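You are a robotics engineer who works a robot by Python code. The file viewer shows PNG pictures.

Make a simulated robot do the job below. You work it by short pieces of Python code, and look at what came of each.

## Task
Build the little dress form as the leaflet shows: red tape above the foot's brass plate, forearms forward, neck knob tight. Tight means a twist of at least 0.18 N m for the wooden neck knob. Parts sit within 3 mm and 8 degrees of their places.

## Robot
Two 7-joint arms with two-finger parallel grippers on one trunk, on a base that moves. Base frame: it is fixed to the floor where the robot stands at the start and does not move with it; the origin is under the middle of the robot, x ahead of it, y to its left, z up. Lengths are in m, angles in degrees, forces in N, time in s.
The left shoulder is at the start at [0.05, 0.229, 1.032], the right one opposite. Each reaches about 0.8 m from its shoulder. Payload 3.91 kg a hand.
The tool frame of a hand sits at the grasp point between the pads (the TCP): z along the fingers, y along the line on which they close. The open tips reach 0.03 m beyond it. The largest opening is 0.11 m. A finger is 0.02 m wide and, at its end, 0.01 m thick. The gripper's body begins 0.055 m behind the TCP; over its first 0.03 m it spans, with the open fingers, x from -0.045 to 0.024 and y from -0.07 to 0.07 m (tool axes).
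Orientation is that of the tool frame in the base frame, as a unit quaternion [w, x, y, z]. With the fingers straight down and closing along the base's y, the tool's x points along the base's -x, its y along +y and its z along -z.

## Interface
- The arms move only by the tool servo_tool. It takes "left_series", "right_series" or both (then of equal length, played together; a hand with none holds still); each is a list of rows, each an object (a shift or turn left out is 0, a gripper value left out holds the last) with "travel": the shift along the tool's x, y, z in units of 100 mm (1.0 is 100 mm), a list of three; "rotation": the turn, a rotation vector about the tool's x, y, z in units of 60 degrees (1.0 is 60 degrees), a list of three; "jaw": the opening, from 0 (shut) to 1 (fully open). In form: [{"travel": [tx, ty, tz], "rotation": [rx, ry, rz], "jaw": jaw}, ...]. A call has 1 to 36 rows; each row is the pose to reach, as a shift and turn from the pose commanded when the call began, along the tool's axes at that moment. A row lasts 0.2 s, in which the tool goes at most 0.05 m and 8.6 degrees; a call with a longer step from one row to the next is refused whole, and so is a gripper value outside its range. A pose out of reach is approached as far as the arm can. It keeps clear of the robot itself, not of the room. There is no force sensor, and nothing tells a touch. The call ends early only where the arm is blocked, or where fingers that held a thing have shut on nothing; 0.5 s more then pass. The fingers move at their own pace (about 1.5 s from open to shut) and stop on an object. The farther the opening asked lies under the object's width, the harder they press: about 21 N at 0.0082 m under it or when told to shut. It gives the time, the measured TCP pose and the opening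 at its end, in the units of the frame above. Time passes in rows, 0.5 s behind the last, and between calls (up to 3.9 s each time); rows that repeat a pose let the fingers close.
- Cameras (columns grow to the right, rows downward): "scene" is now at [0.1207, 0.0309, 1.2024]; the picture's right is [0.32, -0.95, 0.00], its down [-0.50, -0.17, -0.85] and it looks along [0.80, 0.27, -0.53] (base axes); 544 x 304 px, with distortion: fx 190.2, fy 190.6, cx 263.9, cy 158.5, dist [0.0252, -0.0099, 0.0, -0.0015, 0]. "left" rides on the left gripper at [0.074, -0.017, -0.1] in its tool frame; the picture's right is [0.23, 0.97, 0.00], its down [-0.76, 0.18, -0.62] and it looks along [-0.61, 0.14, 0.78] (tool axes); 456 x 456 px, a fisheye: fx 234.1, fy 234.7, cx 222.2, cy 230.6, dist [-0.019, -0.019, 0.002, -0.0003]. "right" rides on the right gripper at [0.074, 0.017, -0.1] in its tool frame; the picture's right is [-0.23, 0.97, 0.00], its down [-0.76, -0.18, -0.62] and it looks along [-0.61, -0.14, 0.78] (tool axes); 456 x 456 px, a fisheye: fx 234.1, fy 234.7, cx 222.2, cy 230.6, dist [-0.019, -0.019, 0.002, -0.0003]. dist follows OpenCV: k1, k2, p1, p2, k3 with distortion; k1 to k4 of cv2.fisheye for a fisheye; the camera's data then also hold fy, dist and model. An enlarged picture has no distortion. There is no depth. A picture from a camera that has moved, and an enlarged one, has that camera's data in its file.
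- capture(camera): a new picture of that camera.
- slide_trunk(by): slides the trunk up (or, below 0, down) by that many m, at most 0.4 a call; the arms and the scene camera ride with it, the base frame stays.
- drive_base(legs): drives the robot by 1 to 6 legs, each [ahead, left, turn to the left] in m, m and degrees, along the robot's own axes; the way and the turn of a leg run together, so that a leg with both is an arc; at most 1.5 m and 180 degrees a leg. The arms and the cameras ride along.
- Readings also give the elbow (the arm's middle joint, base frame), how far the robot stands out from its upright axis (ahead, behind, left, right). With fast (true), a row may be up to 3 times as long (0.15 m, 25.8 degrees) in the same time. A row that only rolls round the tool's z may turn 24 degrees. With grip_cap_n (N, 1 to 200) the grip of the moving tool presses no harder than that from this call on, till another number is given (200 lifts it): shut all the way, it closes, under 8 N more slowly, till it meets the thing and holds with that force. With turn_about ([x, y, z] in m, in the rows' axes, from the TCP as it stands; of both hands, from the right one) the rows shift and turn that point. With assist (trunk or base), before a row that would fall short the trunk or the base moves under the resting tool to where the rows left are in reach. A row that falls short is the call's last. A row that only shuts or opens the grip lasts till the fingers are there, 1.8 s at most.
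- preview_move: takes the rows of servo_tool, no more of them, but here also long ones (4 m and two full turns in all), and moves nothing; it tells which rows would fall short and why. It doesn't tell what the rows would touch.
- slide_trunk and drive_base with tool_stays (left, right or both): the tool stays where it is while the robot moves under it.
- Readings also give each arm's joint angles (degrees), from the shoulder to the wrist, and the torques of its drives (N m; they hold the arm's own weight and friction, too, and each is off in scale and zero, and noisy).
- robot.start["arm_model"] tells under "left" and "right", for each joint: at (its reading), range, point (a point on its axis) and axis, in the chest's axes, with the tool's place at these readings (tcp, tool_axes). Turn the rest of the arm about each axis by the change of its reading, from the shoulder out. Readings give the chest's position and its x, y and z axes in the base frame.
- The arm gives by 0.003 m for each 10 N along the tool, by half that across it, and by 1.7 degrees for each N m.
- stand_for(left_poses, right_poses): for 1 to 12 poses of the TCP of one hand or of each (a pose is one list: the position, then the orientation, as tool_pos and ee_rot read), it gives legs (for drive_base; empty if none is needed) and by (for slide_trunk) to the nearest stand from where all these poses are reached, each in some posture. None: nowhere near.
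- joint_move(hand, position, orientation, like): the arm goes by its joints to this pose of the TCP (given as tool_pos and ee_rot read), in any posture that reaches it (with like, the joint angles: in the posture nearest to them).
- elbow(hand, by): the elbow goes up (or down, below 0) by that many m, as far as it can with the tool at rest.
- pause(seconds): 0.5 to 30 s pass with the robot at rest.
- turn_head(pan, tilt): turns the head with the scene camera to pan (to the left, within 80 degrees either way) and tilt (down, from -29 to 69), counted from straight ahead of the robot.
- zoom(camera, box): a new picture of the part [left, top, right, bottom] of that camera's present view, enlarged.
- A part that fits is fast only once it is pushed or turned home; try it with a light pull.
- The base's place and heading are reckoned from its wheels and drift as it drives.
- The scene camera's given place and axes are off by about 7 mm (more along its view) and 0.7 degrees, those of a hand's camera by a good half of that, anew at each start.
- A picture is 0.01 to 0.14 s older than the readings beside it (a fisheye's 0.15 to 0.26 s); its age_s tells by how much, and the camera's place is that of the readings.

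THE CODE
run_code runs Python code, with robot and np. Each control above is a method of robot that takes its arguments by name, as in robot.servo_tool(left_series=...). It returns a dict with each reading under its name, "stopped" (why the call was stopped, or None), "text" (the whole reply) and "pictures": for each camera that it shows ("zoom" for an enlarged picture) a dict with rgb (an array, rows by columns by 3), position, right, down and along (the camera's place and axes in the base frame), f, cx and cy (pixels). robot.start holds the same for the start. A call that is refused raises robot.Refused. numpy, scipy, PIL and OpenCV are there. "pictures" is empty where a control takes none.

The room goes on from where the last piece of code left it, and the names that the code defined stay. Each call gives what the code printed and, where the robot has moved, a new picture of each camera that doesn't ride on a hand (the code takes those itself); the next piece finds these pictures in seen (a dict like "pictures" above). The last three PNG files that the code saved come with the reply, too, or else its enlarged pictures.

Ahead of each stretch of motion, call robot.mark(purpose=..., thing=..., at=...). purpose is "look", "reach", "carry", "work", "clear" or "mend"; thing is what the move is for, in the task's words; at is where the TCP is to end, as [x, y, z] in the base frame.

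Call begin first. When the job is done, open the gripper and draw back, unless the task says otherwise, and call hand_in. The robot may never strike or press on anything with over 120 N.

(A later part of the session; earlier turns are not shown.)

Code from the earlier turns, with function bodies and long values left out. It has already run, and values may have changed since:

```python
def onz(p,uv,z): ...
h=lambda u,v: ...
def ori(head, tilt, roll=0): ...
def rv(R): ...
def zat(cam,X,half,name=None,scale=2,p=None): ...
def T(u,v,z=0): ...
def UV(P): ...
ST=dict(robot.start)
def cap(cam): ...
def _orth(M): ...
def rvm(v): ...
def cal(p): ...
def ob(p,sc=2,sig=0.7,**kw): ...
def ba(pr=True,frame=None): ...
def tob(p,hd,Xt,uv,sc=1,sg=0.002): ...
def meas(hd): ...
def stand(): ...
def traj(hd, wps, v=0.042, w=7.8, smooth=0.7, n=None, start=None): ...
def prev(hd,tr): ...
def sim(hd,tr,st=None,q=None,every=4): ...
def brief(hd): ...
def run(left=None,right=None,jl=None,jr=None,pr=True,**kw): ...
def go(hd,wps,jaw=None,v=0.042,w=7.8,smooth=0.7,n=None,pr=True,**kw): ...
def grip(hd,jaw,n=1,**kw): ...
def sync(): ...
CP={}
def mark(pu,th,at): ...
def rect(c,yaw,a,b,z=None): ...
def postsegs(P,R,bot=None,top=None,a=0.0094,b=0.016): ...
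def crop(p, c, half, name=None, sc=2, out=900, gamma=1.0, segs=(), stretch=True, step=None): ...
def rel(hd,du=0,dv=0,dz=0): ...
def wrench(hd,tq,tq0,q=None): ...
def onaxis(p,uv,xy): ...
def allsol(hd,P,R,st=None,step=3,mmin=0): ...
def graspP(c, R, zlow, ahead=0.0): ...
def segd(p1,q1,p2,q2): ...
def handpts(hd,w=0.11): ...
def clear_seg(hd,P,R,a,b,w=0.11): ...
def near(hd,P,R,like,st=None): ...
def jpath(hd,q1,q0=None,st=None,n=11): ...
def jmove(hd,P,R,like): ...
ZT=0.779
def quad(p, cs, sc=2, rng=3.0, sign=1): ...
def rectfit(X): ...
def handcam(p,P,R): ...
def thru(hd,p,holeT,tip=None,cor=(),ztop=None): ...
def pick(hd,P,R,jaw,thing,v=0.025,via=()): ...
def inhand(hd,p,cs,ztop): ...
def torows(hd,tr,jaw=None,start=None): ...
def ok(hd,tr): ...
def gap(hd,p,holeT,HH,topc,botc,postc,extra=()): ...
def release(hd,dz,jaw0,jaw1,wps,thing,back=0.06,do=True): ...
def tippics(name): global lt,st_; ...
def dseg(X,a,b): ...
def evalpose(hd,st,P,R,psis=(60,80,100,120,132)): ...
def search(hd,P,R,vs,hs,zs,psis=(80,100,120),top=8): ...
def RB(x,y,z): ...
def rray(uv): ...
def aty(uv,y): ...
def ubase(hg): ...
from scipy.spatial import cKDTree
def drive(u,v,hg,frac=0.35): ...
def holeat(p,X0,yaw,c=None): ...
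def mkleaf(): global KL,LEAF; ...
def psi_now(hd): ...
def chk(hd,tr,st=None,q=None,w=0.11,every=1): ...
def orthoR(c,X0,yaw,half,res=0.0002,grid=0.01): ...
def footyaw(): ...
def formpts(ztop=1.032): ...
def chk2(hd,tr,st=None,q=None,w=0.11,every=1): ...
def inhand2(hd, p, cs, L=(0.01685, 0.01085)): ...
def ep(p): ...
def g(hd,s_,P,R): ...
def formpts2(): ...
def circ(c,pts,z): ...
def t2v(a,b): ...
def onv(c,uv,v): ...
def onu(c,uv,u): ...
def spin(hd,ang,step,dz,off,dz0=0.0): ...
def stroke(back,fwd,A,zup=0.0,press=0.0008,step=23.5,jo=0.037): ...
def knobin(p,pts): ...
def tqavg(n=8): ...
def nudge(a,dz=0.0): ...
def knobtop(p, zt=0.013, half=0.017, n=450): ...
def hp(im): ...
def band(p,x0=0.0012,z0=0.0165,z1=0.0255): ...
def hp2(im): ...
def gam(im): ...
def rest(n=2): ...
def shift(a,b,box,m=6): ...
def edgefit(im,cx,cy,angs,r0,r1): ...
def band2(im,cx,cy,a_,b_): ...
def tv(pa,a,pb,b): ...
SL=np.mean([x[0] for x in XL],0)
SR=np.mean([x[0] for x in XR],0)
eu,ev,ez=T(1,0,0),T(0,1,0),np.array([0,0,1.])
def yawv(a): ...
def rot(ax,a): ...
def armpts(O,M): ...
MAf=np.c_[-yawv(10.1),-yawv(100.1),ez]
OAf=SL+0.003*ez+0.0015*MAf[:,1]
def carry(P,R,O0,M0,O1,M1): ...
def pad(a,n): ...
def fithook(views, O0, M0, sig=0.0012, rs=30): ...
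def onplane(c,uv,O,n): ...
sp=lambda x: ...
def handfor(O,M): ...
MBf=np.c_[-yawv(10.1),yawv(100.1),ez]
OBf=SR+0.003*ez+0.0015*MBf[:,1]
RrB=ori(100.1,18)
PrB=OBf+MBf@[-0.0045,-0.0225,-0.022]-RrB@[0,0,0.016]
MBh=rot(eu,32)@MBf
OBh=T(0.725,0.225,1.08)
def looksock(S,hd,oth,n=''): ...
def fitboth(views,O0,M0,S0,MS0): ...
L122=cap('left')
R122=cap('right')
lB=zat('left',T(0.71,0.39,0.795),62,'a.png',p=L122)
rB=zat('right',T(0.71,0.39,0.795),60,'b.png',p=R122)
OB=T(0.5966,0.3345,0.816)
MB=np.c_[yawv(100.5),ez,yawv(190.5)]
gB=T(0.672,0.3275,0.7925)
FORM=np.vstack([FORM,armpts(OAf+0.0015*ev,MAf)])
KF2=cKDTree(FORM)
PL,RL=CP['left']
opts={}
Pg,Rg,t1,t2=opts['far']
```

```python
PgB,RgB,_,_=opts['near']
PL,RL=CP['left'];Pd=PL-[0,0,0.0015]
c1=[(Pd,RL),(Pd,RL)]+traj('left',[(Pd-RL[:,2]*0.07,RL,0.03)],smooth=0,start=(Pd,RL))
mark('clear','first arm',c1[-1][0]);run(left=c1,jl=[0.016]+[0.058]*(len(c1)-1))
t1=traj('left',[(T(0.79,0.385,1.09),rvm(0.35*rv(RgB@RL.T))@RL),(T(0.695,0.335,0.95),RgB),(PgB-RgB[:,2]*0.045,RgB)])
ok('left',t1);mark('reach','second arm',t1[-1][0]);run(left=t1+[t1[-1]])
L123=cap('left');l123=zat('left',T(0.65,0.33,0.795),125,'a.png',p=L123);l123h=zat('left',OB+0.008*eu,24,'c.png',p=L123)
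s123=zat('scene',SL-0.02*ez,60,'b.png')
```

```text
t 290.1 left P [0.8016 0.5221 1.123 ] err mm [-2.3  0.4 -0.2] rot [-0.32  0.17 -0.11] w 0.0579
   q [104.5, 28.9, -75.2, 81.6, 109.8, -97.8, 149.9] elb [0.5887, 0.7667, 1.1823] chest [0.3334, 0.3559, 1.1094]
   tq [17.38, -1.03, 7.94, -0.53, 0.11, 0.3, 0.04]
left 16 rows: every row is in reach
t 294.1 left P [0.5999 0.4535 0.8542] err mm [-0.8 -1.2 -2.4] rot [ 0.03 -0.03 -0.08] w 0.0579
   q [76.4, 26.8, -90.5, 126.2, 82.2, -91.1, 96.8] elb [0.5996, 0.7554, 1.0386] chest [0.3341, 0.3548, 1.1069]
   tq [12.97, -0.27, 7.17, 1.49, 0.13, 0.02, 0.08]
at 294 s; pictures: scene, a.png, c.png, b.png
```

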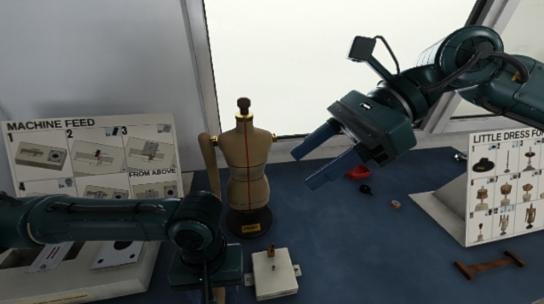

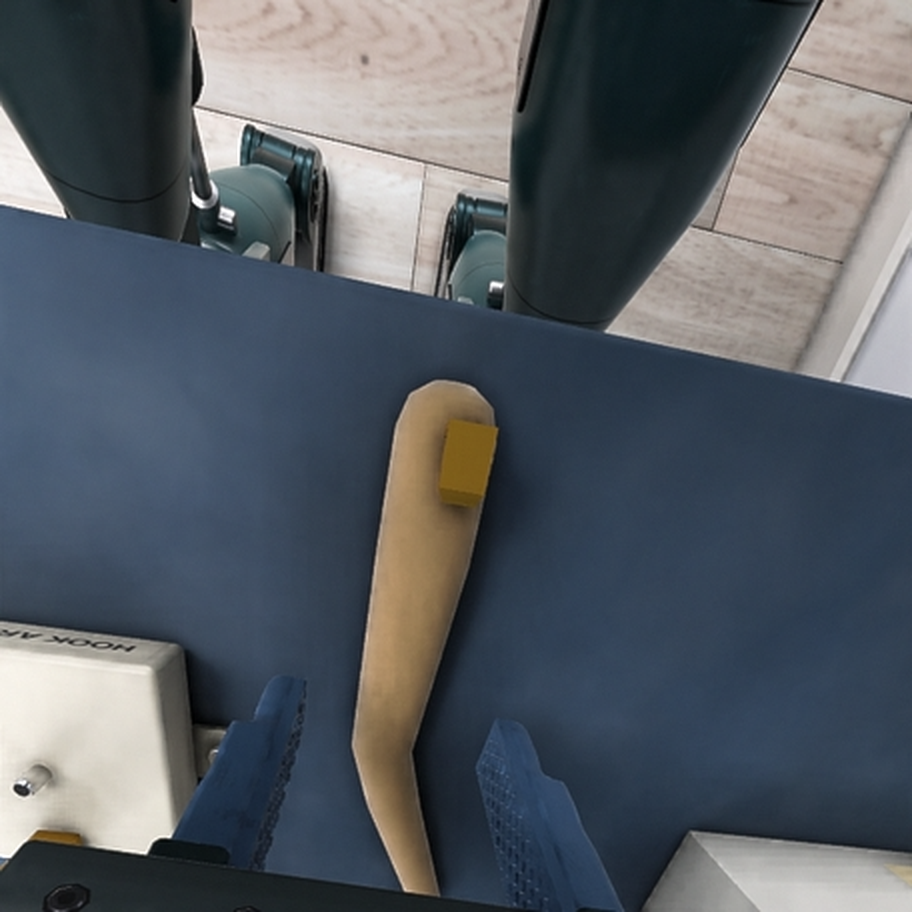

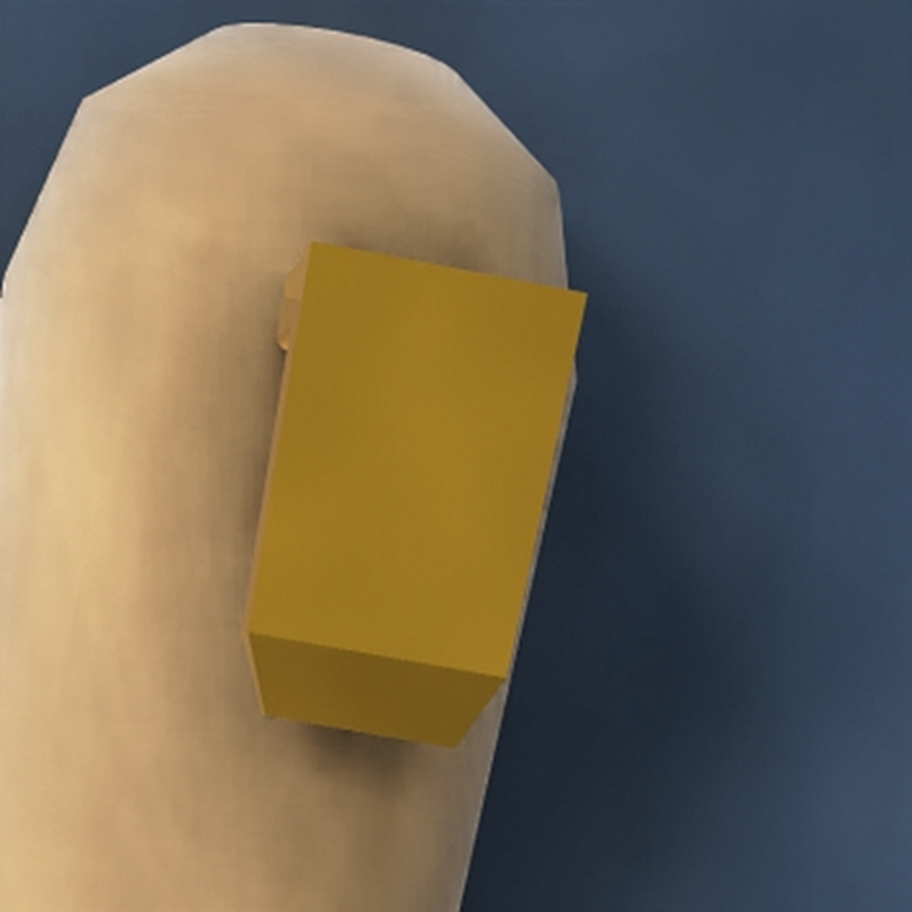

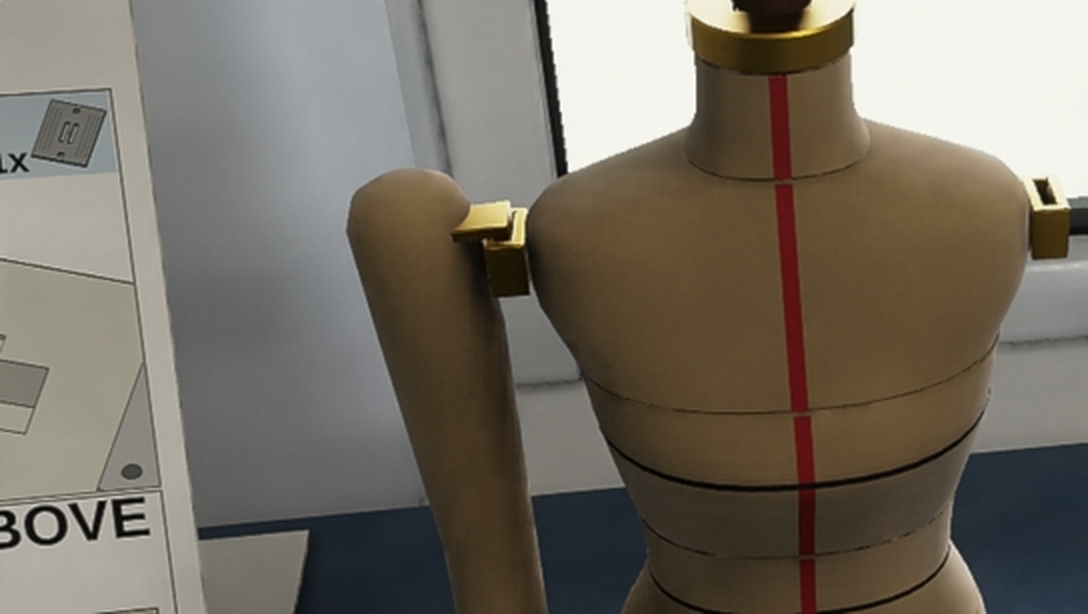

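```python
P,Rm=meas('left');Rm=_orth(Rm+CP['left'][1]);c=handcam(l123,P,Rm)
F_=np.array([UV(onz(c,h(*uv),0.793)) for uv in [(469,570),(441,660),(413,750)]]);B_=np.array([UV(onz(c,h(*uv),0.793)) for uv in [(377,555),(365,650),(352,746)]])
pf=np.polyfit(F_[:,0],F_[:,1],1);pb=np.polyfit(B_[:,0],B_[:,1],1);ang=np.degrees((pf[0]+pb[0])/2);vc=np.polyval((pf+pb)/2,0.672);print(ang,vc,F_[-1],UV(P))
assert abs(vc-0.3275)<0.005 and abs(ang+4.2)<2.5
RgB=ori(11.4+ang-180,6);PgB=T(0.672,vc,0.7925)-RgB[:,2]*0.0195
r=pick('left',PgB,RgB,0.014,'second arm',v=0.018)
L124=cap('left');l124=zat('left',OB+0.008*eu,32,'a.png',p=L124);r124=zat('right',T(0.65,0.33,0.80),36,'b.png')
```

```text
-3.6223132998308682 0.3267825039143709 [0.699  0.3372 0.793 ] [0.6777 0.326  0.8542]
t 296.2 left P [0.5961 0.4519 0.8119] err mm [-0.5 -2.3 -1.5] rot [ 0.05 -0.02 -0.2 ] w 0.026
   q [72.2, 26.6, -95.4, 124.3, 75.2, -87.5, 96.5] elb [0.5911, 0.7552, 1.019] chest [0.333, 0.3543, 1.1089]
   tq [12.07, -0.33, 6.76, 1.86, 0.03, 0.1, 0.02]
at 296 s; pictures: scene, a.png, b.png
```

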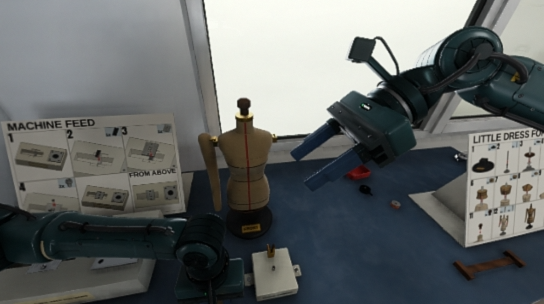

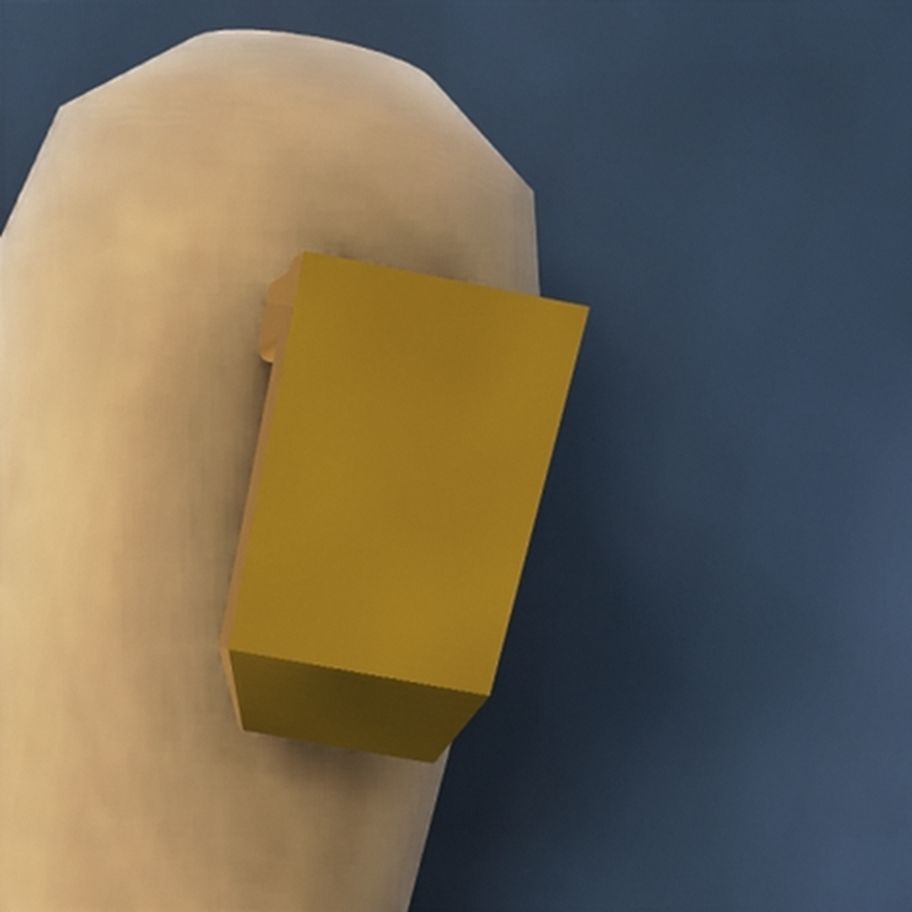

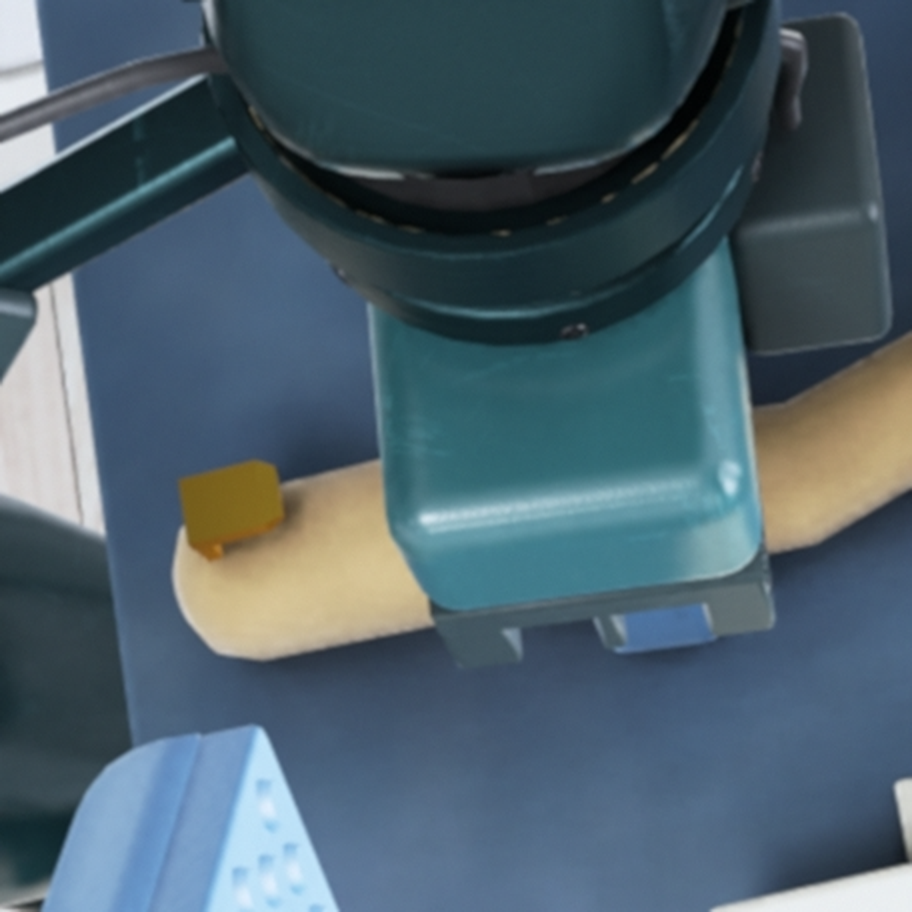

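```python
P,Rm=meas('left');Rm=_orth(Rm+CP['left'][1]);c=handcam(l124,P,Rm)
X=np.array([onz(c,h(*uv),0.8160) for uv in [(590,307),(303,251),(230,649),(490,696)]]);hc,hy_,la,lb=rectfit(X);print(hy_,la,lb)
OB=(X[0]+X[1])/2;MB=np.c_[yawv(hy_+90),ez,yawv(hy_+180)];assert abs(hy_-10.5)<4
PgH,RgH=carry(P,CP['left'][1],OB,MB,OBh,MBh)
P0,R0_=CP['left']
t2=traj('left',[(P0+[0,0,0.06],R0_,0.03),(T(0.70,0.33,0.97),rvm(0.5*rv(RgH@R0_.T))@R0_),(PgH,RgH)])
Hr=cKDTree(handpts('right',0.06)@CP['right'][1].T+CP['right'][0])
cl_=[round(Hr.query(armpts(P_+R_@R0_.T@(OB-P),R_@R0_.T@MB))[0].min(),3) for P_,R_ in t2[-6:]];print(cl_);assert min(cl_)>0.025
ok('left',t2);mark('carry','second arm',PgH)
r=run(left=t2+[t2[-1]])
l125=zat('left',OBh-0.008*MBh[:,2],32,'a.png');r125=zat('right',OBh-0.008*MBh[:,2],50,'b.png');s125=zat('scene',OBh-0.008*MBh[:,2]-0.008*MBh[:,1],36,'c.png')
```

```text
11.89746368887733 0.013984109251491617 0.012047904765977497
[np.float64(0.094), np.float64(0.074), np.float64(0.058), np.float64(0.045), np.float64(0.041), np.float64(0.041)]
left 17 rows: every row is in reach
t 300.1 left P [0.666  0.4025 1.0121] err mm [-0.7  1.  -0.9] rot [-0.08 -0.19 -0.04] w 0.026
   q [68.0, 47.4, -68.5, 130.1, 97.2, -40.6, 159.8] elb [0.5175, 0.839, 1.0286] chest [0.3325, 0.3551, 1.1067]
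   tq [12.32, 0.08, 7.67, 0.82, 0.22, 0.98, -0.02]
at 300 s; pictures: scene, a.png, b.png, c.png
```

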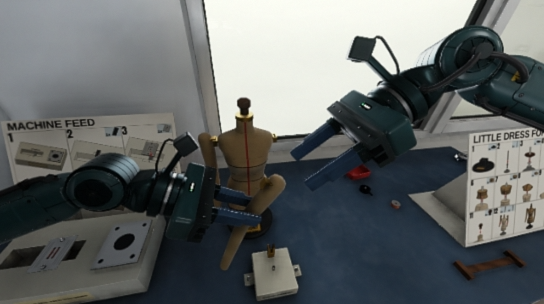

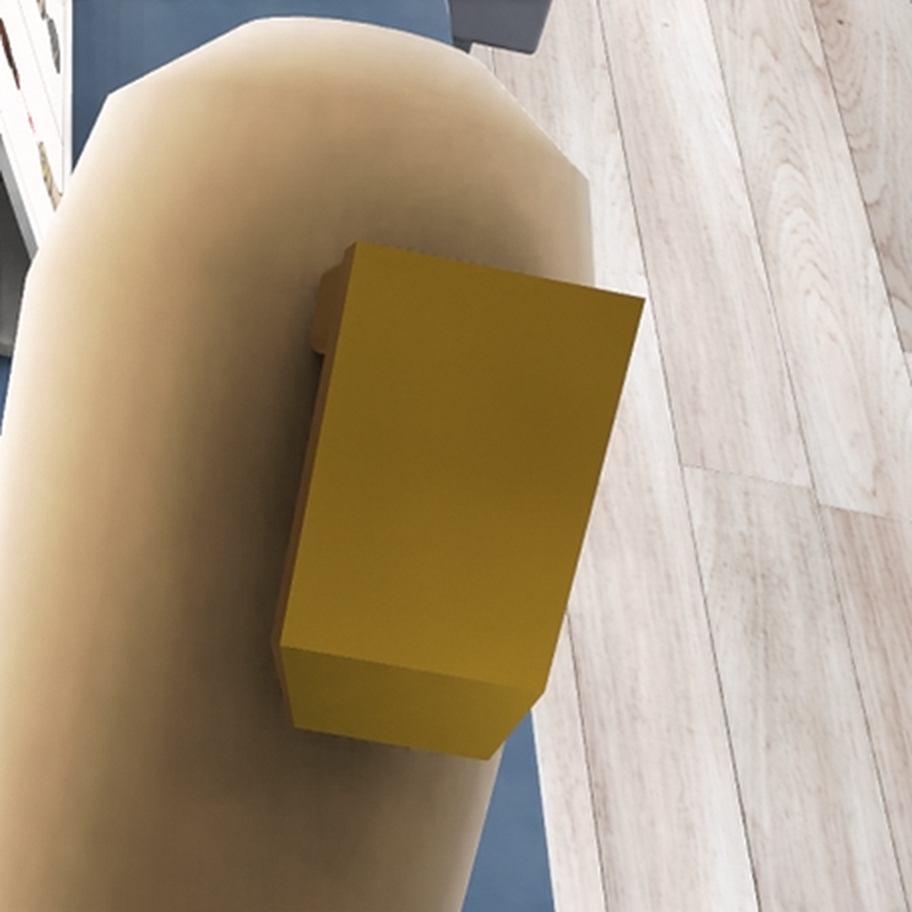

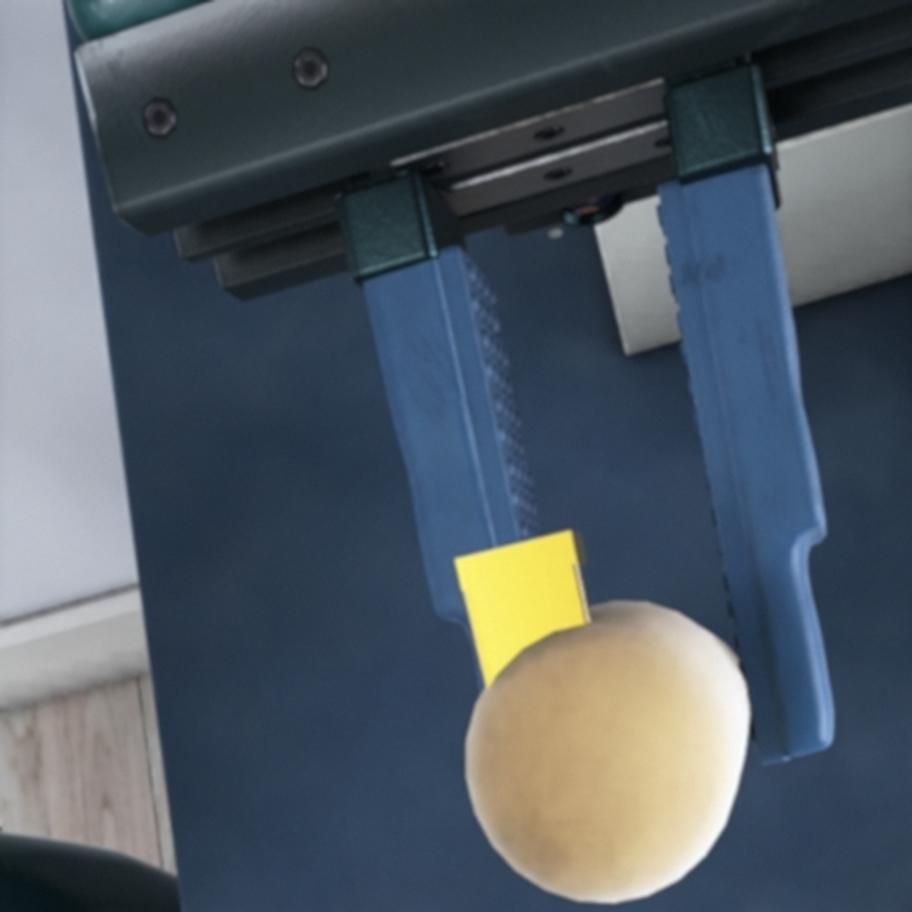

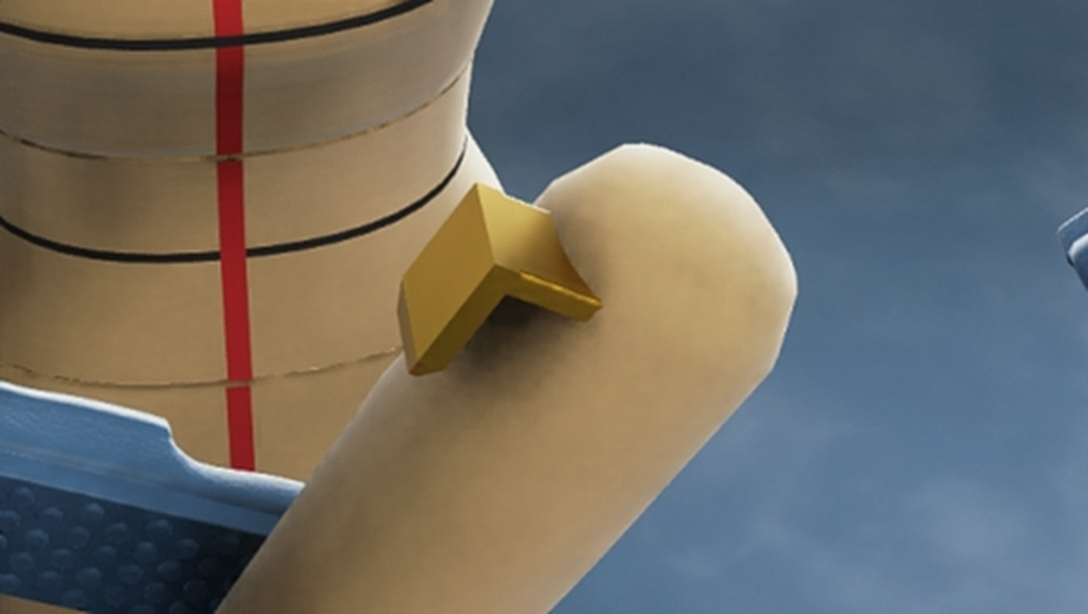

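```python
O1,M1,ds=fithook([(cal(l125),dict(TF=(646,298),TB=(357,241),BB=(281,645),BF=(545,692),tF=(490,761),tB=(295,727))),(cal(r125),dict(TF=(454,558),TB=(573,529),BB=(581,536))),(cal(s125),dict(TB=(477,181),TF=(494,264),BB=(402,281),BF=(418,362),iF=(505,295),jF=(444,370)))],OBh,MBh)
OR=O1+ds[1];assert np.linalg.norm(OR-OBh)<0.006
PrH,RrH=carry(PrB,RrB,OBf,MBf,OR,M1)
r=pick('right',PrH,RrH,0.016,'second arm',v=0.022)
brief('left')
l126=zat('left',O1-0.008*M1[:,2],60,'a.png');r126=zat('right',O1-0.004*M1[:,2],40,'b.png');s126=zat('scene',O1-0.015*M1[:,2],60,'c.png')
```

```text
shift [-0.85  0.18 -0.07] turn about F,H,U [ 0.61 -0.04 -0.47] cams [array([-0.03,  0.45, -0.2 ]), array([ 0.79, -0.12,  0.36]), array([-0.76, -0.33, -0.16])] rms 0.55
t 302.4 right P [0.6739 0.3452 1.0592] err mm [-0.   1.1 -1. ] rot [ 0.06 -0.07 -0.03] w 0.0289
   q [100.1, 59.6, -84.6, 129.6, -57.7, 51.4, -24.3] elb [0.6337, -0.0847, 1.1419] chest [0.3325, 0.3551, 1.1067]
   tq [8.75, 0.9, 4.95, -1.62, 0.27, -0.75, 0.04]
t 302.4 left P [0.6662 0.4026 1.012 ] err mm [-0.5  1.1 -1. ] rot [ 0.09 -0.14  0.04] w 0.026
   q [68.0, 47.4, -68.5, 130.0, 97.2, -40.7, 159.9] elb [0.5175, 0.839, 1.0286] chest [0.3325, 0.3551, 1.1067]
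   tq [11.98, 0.11, 7.56, 1.35, 0.21, 1.0, -0.04]
at 302 s; pictures: scene, a.png, b.png, c.png
```

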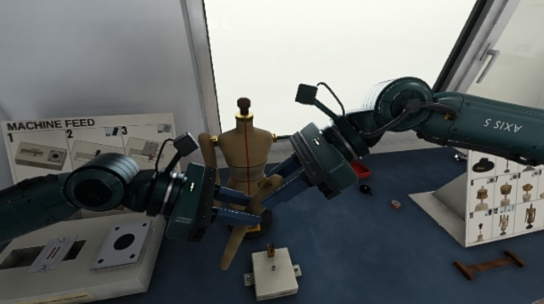

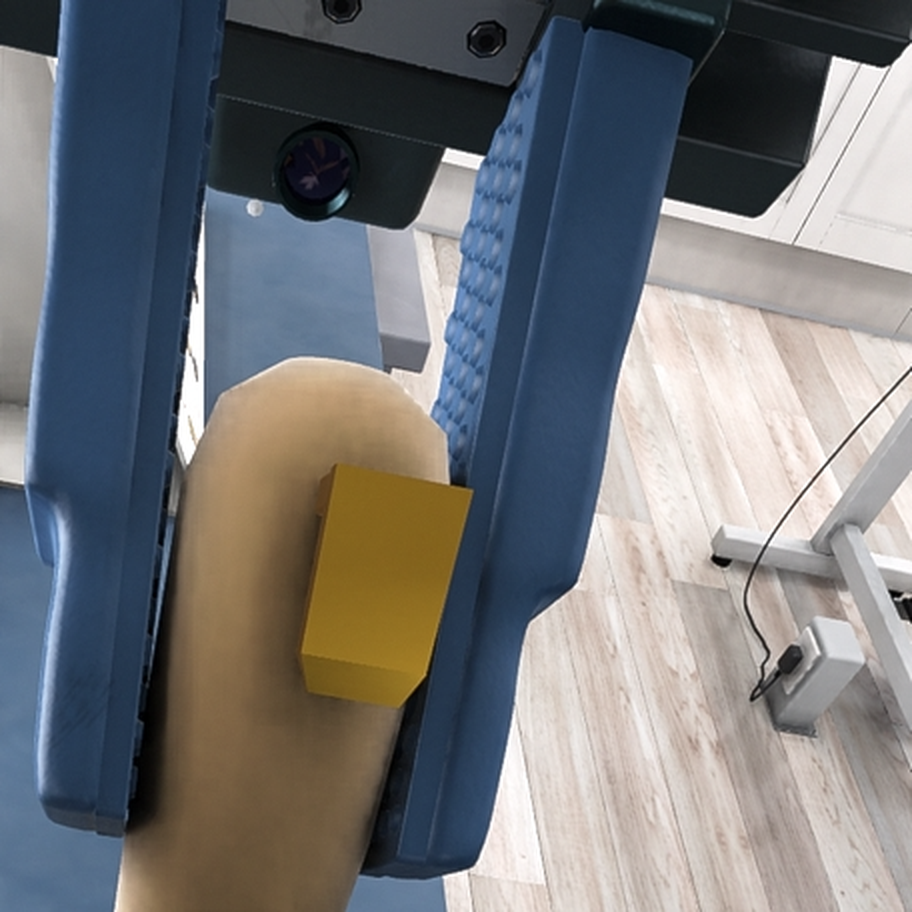

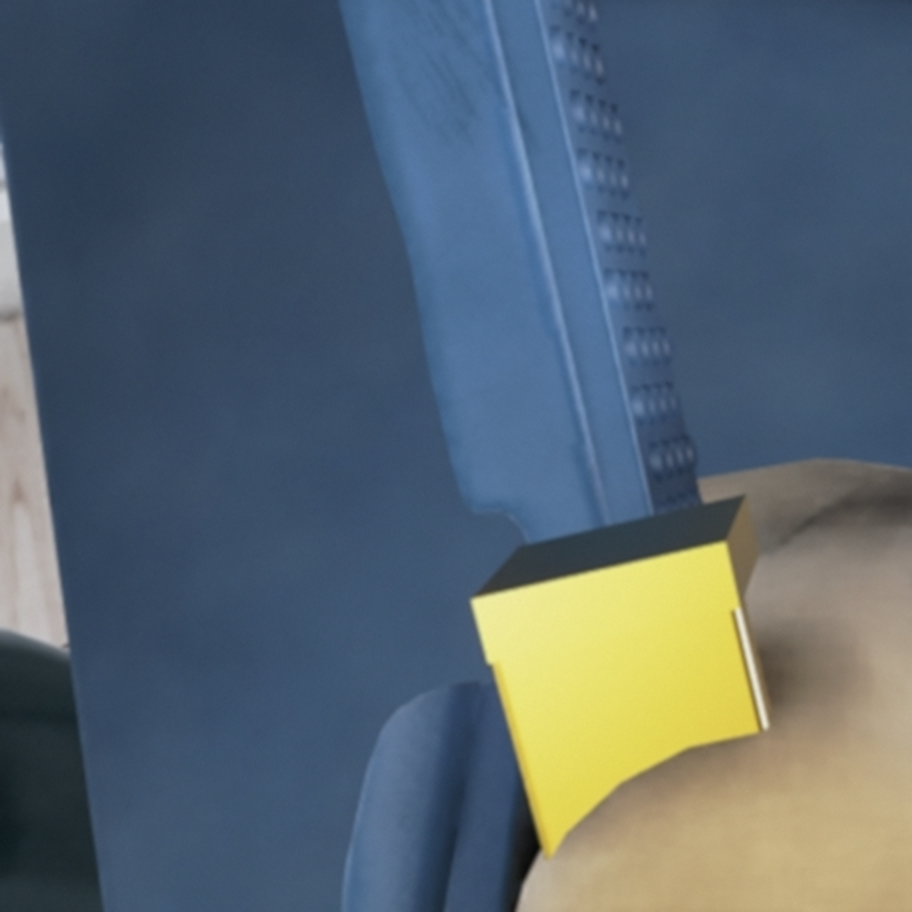

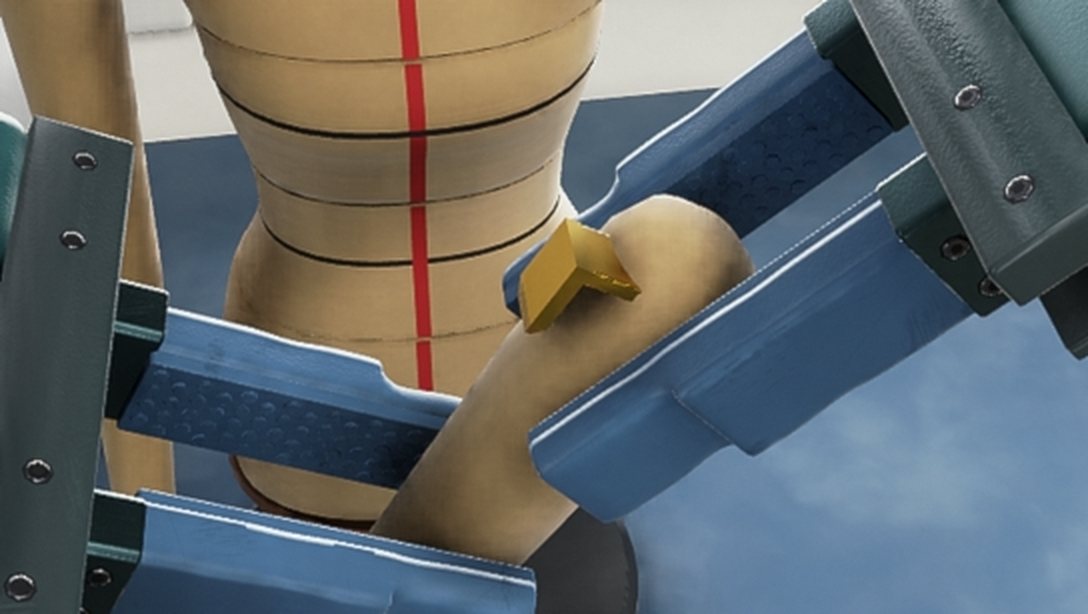

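```python
P,Rm=meas('right');Rm=_orth(Rm+CP['right'][1])
O2,M2,ds=fithook([(handcam(r126,P,Rm),dict(TF=(471,600),TB=(726,541),BB=(746,494),BF=(523,546),jB=(758,553))),(cal(l126),dict(TF=(473,490),TB=(335,463),BB=(302,654),BF=(426,675),tF=(401,708),tB=(308,692))),(cal(s126),dict(TB=(567,218),TF=(577,267),BB=(521,278),BF=(531,327),iF=(583,286),jF=(546,331)))],O1,M1)
OT=Rm.T@(O2+ds[0]-P);MT=Rm.T@M2;print(OT*1000)
SR2=SR+T(0.0006,0.0015,0);OBf=SR2+0.003*ez+0.0015*MBf[:,1]
Ph,Rh=handfor(OBf+0.020*ez,MBf);assert np.linalg.det(Rh)>0.9 and np.degrees(np.linalg.norm(rv(Rh@RrB.T)))<4
PL,RL=CP['left']
c1=[(PL,RL)]+traj('left',[(PL-RL[:,2]*0.065,RL,0.03)],smooth=0)
tL=traj('left',[(T(0.725,0.42,1.11),ori(-84,56))],start=c1[-1],v=0.02)
tR=traj('right',[(Ph+T(-0.075,-0.02,0.012),Rh),(Ph+T(0,-0.013,0.008),Rh),(Ph+T(0,-0.001,0),Rh,0.008)],v=0.03)
ok('left',c1+tL);ok('right',tR);chk2('left',c1+tL,w=0.06,every=2);chk2('right',tR,w=0.03)
cl_=[round(KF2.query(armpts(P_+R_@OT,R_@MT))[0].min(),3) for P_,R_ in tR];print(cl_)
```

```text
shift [ 0.33  0.08 -1.04] turn about F,H,U [-0.64  0.09  0.5 ] cams [array([ 0.24,  0.36, -0.75]), array([-0.02,  0.16,  0.61]), array([-0.22, -0.52,  0.14])] rms 0.63
[27.5414 -4.9469  3.1478]
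left 12 rows: every row is in reach
right 10 rows: every row is in reach
0 [0.733 0.262 1.013] [ 68.  47. -69. 130.  98. -41. 160.] e 0.0 elb [0.67 0.72 1.03] arm 0.129 hand 0.057 leaf 0.55
2 [0.734 0.301 1.032] [ 68.  55. -64. 131. 109. -43. 152.] e 0.0 elb [0.64 0.75 1.04] arm 0.156 hand 0.069 leaf 0.59
4 [0.734 0.325 1.045] [ 69.  59. -61. 131. 116. -46. 148.] e 0.0 elb [0.63 0.76 1.05] arm 0.177 hand 0.077 leaf 0.615
6 [0.731 0.355 1.065] [ 71.  64. -58. 131. 123. -52. 145.] e 0.0 elb [0.61 0.78 1.07] arm 0.204 hand 0.095 leaf 0.645
8 [0.728 0.385 1.086] [ 74.  68. -55. 129. 130. -59. 143.] e 0.0 elb [0.59 0.79 1.08] arm 0.235 hand 0.111 leaf 0.677
10 [0.726 0.415 1.106] [ 76.  71. -52. 126. 135. -67. 142.] e 0.0 elb [0.58 0.79 1.09] arm 0.266 hand 0.127 leaf 0.708
11 [0.725 0.42  1.11 ] [ 77.  72. -52. 126. 136. -68. 142.] e 0.0 elb [0.57 0.8  1.09] arm 0.271 hand 0.13 leaf 0.714
0 [0.736 0.198 1.063] [101.  59. -84. 127. -57.  55. -24.] e 0.0 elb [ 0.61 -0.21  1.14] arm 0.176 hand 0.077 leaf 0.373
1 [0.754 0.181 1.07 ] [105.  56. -84. 122. -57.  64. -25.] e 0.0 elb [ 0.61 -0.2   1.16] arm 0.173 hand 0.069 leaf 0.382
2 [0.774 0.164 1.078] [108.  53. -85. 116. -58.  73. -25.] e 0.0 elb [ 0.62 -0.19  1.17] arm 0.168 hand 0.055 leaf 0.396
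3 [0.794 0.146 1.085] [111.  49. -87. 110. -60.  82. -27.] e 0.0 elb [ 0.63 -0.18  1.18] arm 0.165 hand 0.046 leaf 0.401
4 [0.817 0.133 1.091] [112.  46. -88. 103. -61.  87. -29.] e 0.0 elb [ 0.65 -0.16  1.19] arm 0.16 hand 0.035 leaf 0.399
5 [0.845 0.134 1.09 ] [112.  42. -89.  96. -63.  89. -33.] e 0.0 elb [ 0.66 -0.15  1.2 ] arm 0.152 hand 0.019 leaf 0.401
6 [0.873 0.137 1.088] [111.  39. -90.  89. -63.  89. -36.] e 0.0 elb [ 0.67 -0.13  1.2 ] arm 0.145 hand 0.016 leaf 0.404
7 [0.886 0.141 1.085] [110.  36. -91.  86. -64.  89. -38.] e 0.0 elb [ 0.68 -0.12  1.2 ] arm 0.139 hand 0.011 leaf 0.408
8 [0.887 0.147 1.081] [110.  36. -91.  86. -64.  88. -37.] e 0.0 elb [ 0.68 -0.12  1.2 ] arm 0.132 hand 0.004 leaf 0.412
9 [0.887 0.15  1.08 ] [110.  36. -91.  86. -64.  88. -37.] e 0.0 elb [ 0.68 -0.12  1.2 ] arm 0.129 hand 0.002 leaf 0.414
[np.float64(0.087), np.float64(0.07), np.float64(0.057), np.float64(0.053), np.float64(0.047), np.float64(0.026), np.float64(0.014), np.float64(0.009), np.float64(0.003), np.float64(0.002)]
at 302 s; pictures: scene
```

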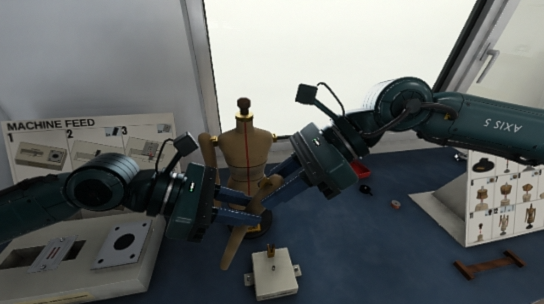

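```python
mark('clear','second arm',c1[-1][0]);run(left=c1,jl=0.06)
tL=traj('left',[(T(0.725,0.42,1.11),ori(-84,56))],v=0.02)
tR=traj('right',[(Ph+T(-0.075,-0.02,0.012),Rh),(Ph+T(0,-0.013,0.008),Rh),(Ph+T(0,-0.0015,0),Rh,0.007)],v=0.03)
n=max(len(tR),len(tL))+2;mark('carry','second arm',Ph)
run(right=pad(tR,n),left=pad(tL,n))
r127,s127,l127=looksock(SR2,'right','left')
```

```text
t 304.1 left P [0.6569 0.4612 1.04  ] err mm [-0.2  2.  -1.5] rot [-0.08 -0.19 -0.04] w 0.0599
   q [66.7, 58.4, -59.7, 131.5, 113.5, -46.0, 148.6] elb [0.4677, 0.8684, 1.0494] chest [0.3326, 0.355, 1.1066]
   tq [10.14, 0.4, 6.97, 0.43, 0.26, 0.9, 0.02]
t 306.8 left P [0.6264 0.5547 1.1095] err mm [-1.3 -0.3 -0.5] rot [-0.37  0.16 -0.31] w 0.0599
   q [73.3, 71.1, -47.7, 126.1, 135.6, -68.7, 142.7] elb [0.4102, 0.8959, 1.087] chest [0.3325, 0.3551, 1.1066]
   tq [8.69, 1.11, 6.45, -0.41, 0.41, 0.83, -0.01]
t 306.8 right P [0.8401 0.321  1.08  ] err mm [ 0.3 -0.4  0.1] rot [-0.17  0.02  0.14] w 0.0293
   q [110.7, 35.6, -92.2, 86.3, -63.2, 87.1, -37.4] elb [0.6905, 0.0161, 1.202] chest [0.3325, 0.3551, 1.1066]
   tq [13.14, 1.35, 5.77, -1.58, 0.31, -0.29, -0.02]
at 307 s; pictures: scene, a.png, b.png, c.png
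```

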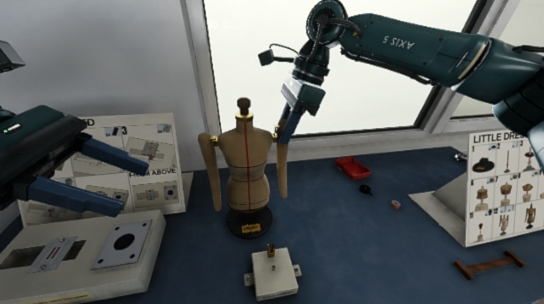

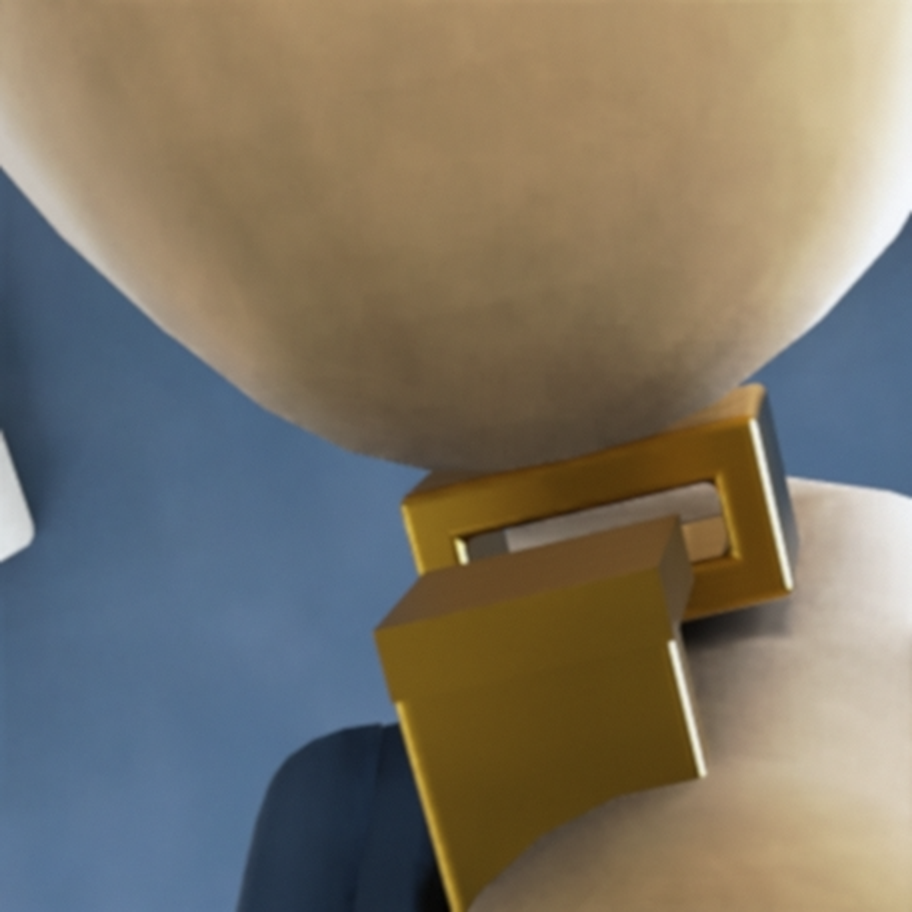

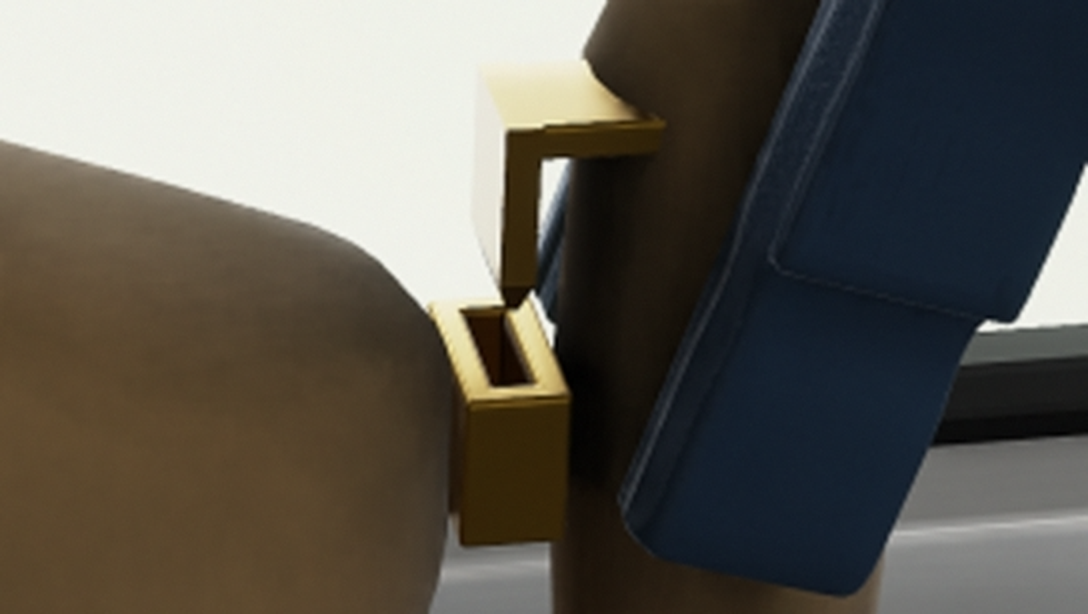

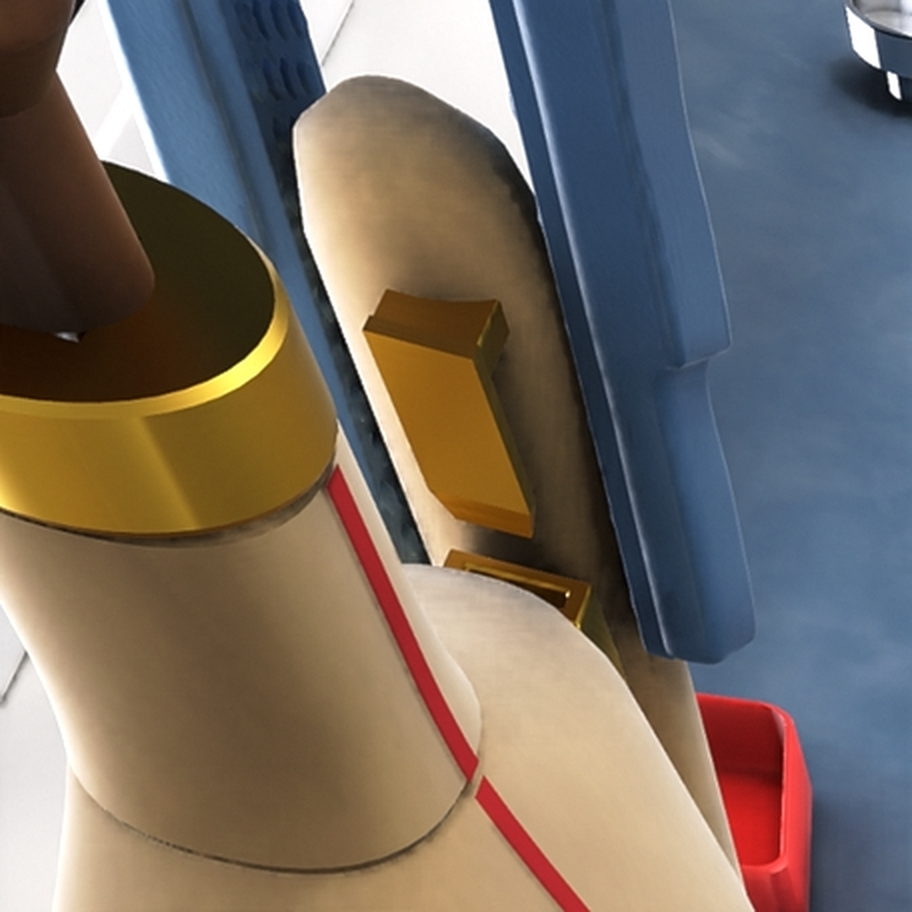

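```python
V=[(cal(r127),dict(TF=(374,631),TB=(657,568),BB=(679,515),BF=(427,572),jB=(693,578),FI=(401,501),BI=(757,415),BO=(795,593),bi=(762,382))),
   (cal(s127),dict(TF=(507,129),BF=(502,287),jF=(536,285),iF=(541,159),tF=(508,307),FI=(465,401),FO=(572,397),BI=(428,303),BO=(531,298),fi=(461,547),fo=(566,541))),
   (cal(l127),dict(TB=(362,329),TF=(472,360),BF=(530,516),tF=(530,539),tB=(453,518),FO=(590,582),BO=(451,548)))]
O3,M3,S3,MS3,tip=fitboth(V,OBf+0.020*ez,MBf,SR2,MBf);d=UV(S3-tip)*1000;assert np.abs(d[:2]).max()<2.5 and -9<d[2]<-4
R=CP['right'][1];tqR=np.array(ST['right_joint torques'])
P1=rel('right',0.85*d[0],0.85*d[1],d[2]+1.8);mark('carry','second arm',P1)
tr=traj('right',[(P1,R,0.003)],smooth=0)
r=run(right=tr+[tr[-1]]*2)
r128,s128,l128=looksock(SR2,'right','left')
```

```text
socket [0.8837 0.1748 1.0612] turn [0.06 0.96 0.04] socket-tip mm [ 0.85 -0.41 -6.52] hook->socket turn (u,v,z) [ 0.26  0.93 -0.1 ] rms 0.86
t 307.7 right P [0.84   0.3224 1.0747] err mm [-0.5  1.2 -0.5] rot [-0.17  0.02  0.14] w 0.0293
   q [110.3, 35.8, -92.4, 86.8, -63.5, 86.5, -37.4] elb [0.6924, 0.016, 1.1978] chest [0.3325, 0.3551, 1.1066]
   tq [13.04, 1.19, 5.74, -1.24, 0.26, -0.37, 0.02]
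at 308 s; pictures: scene, a.png, b.png, c.png
```

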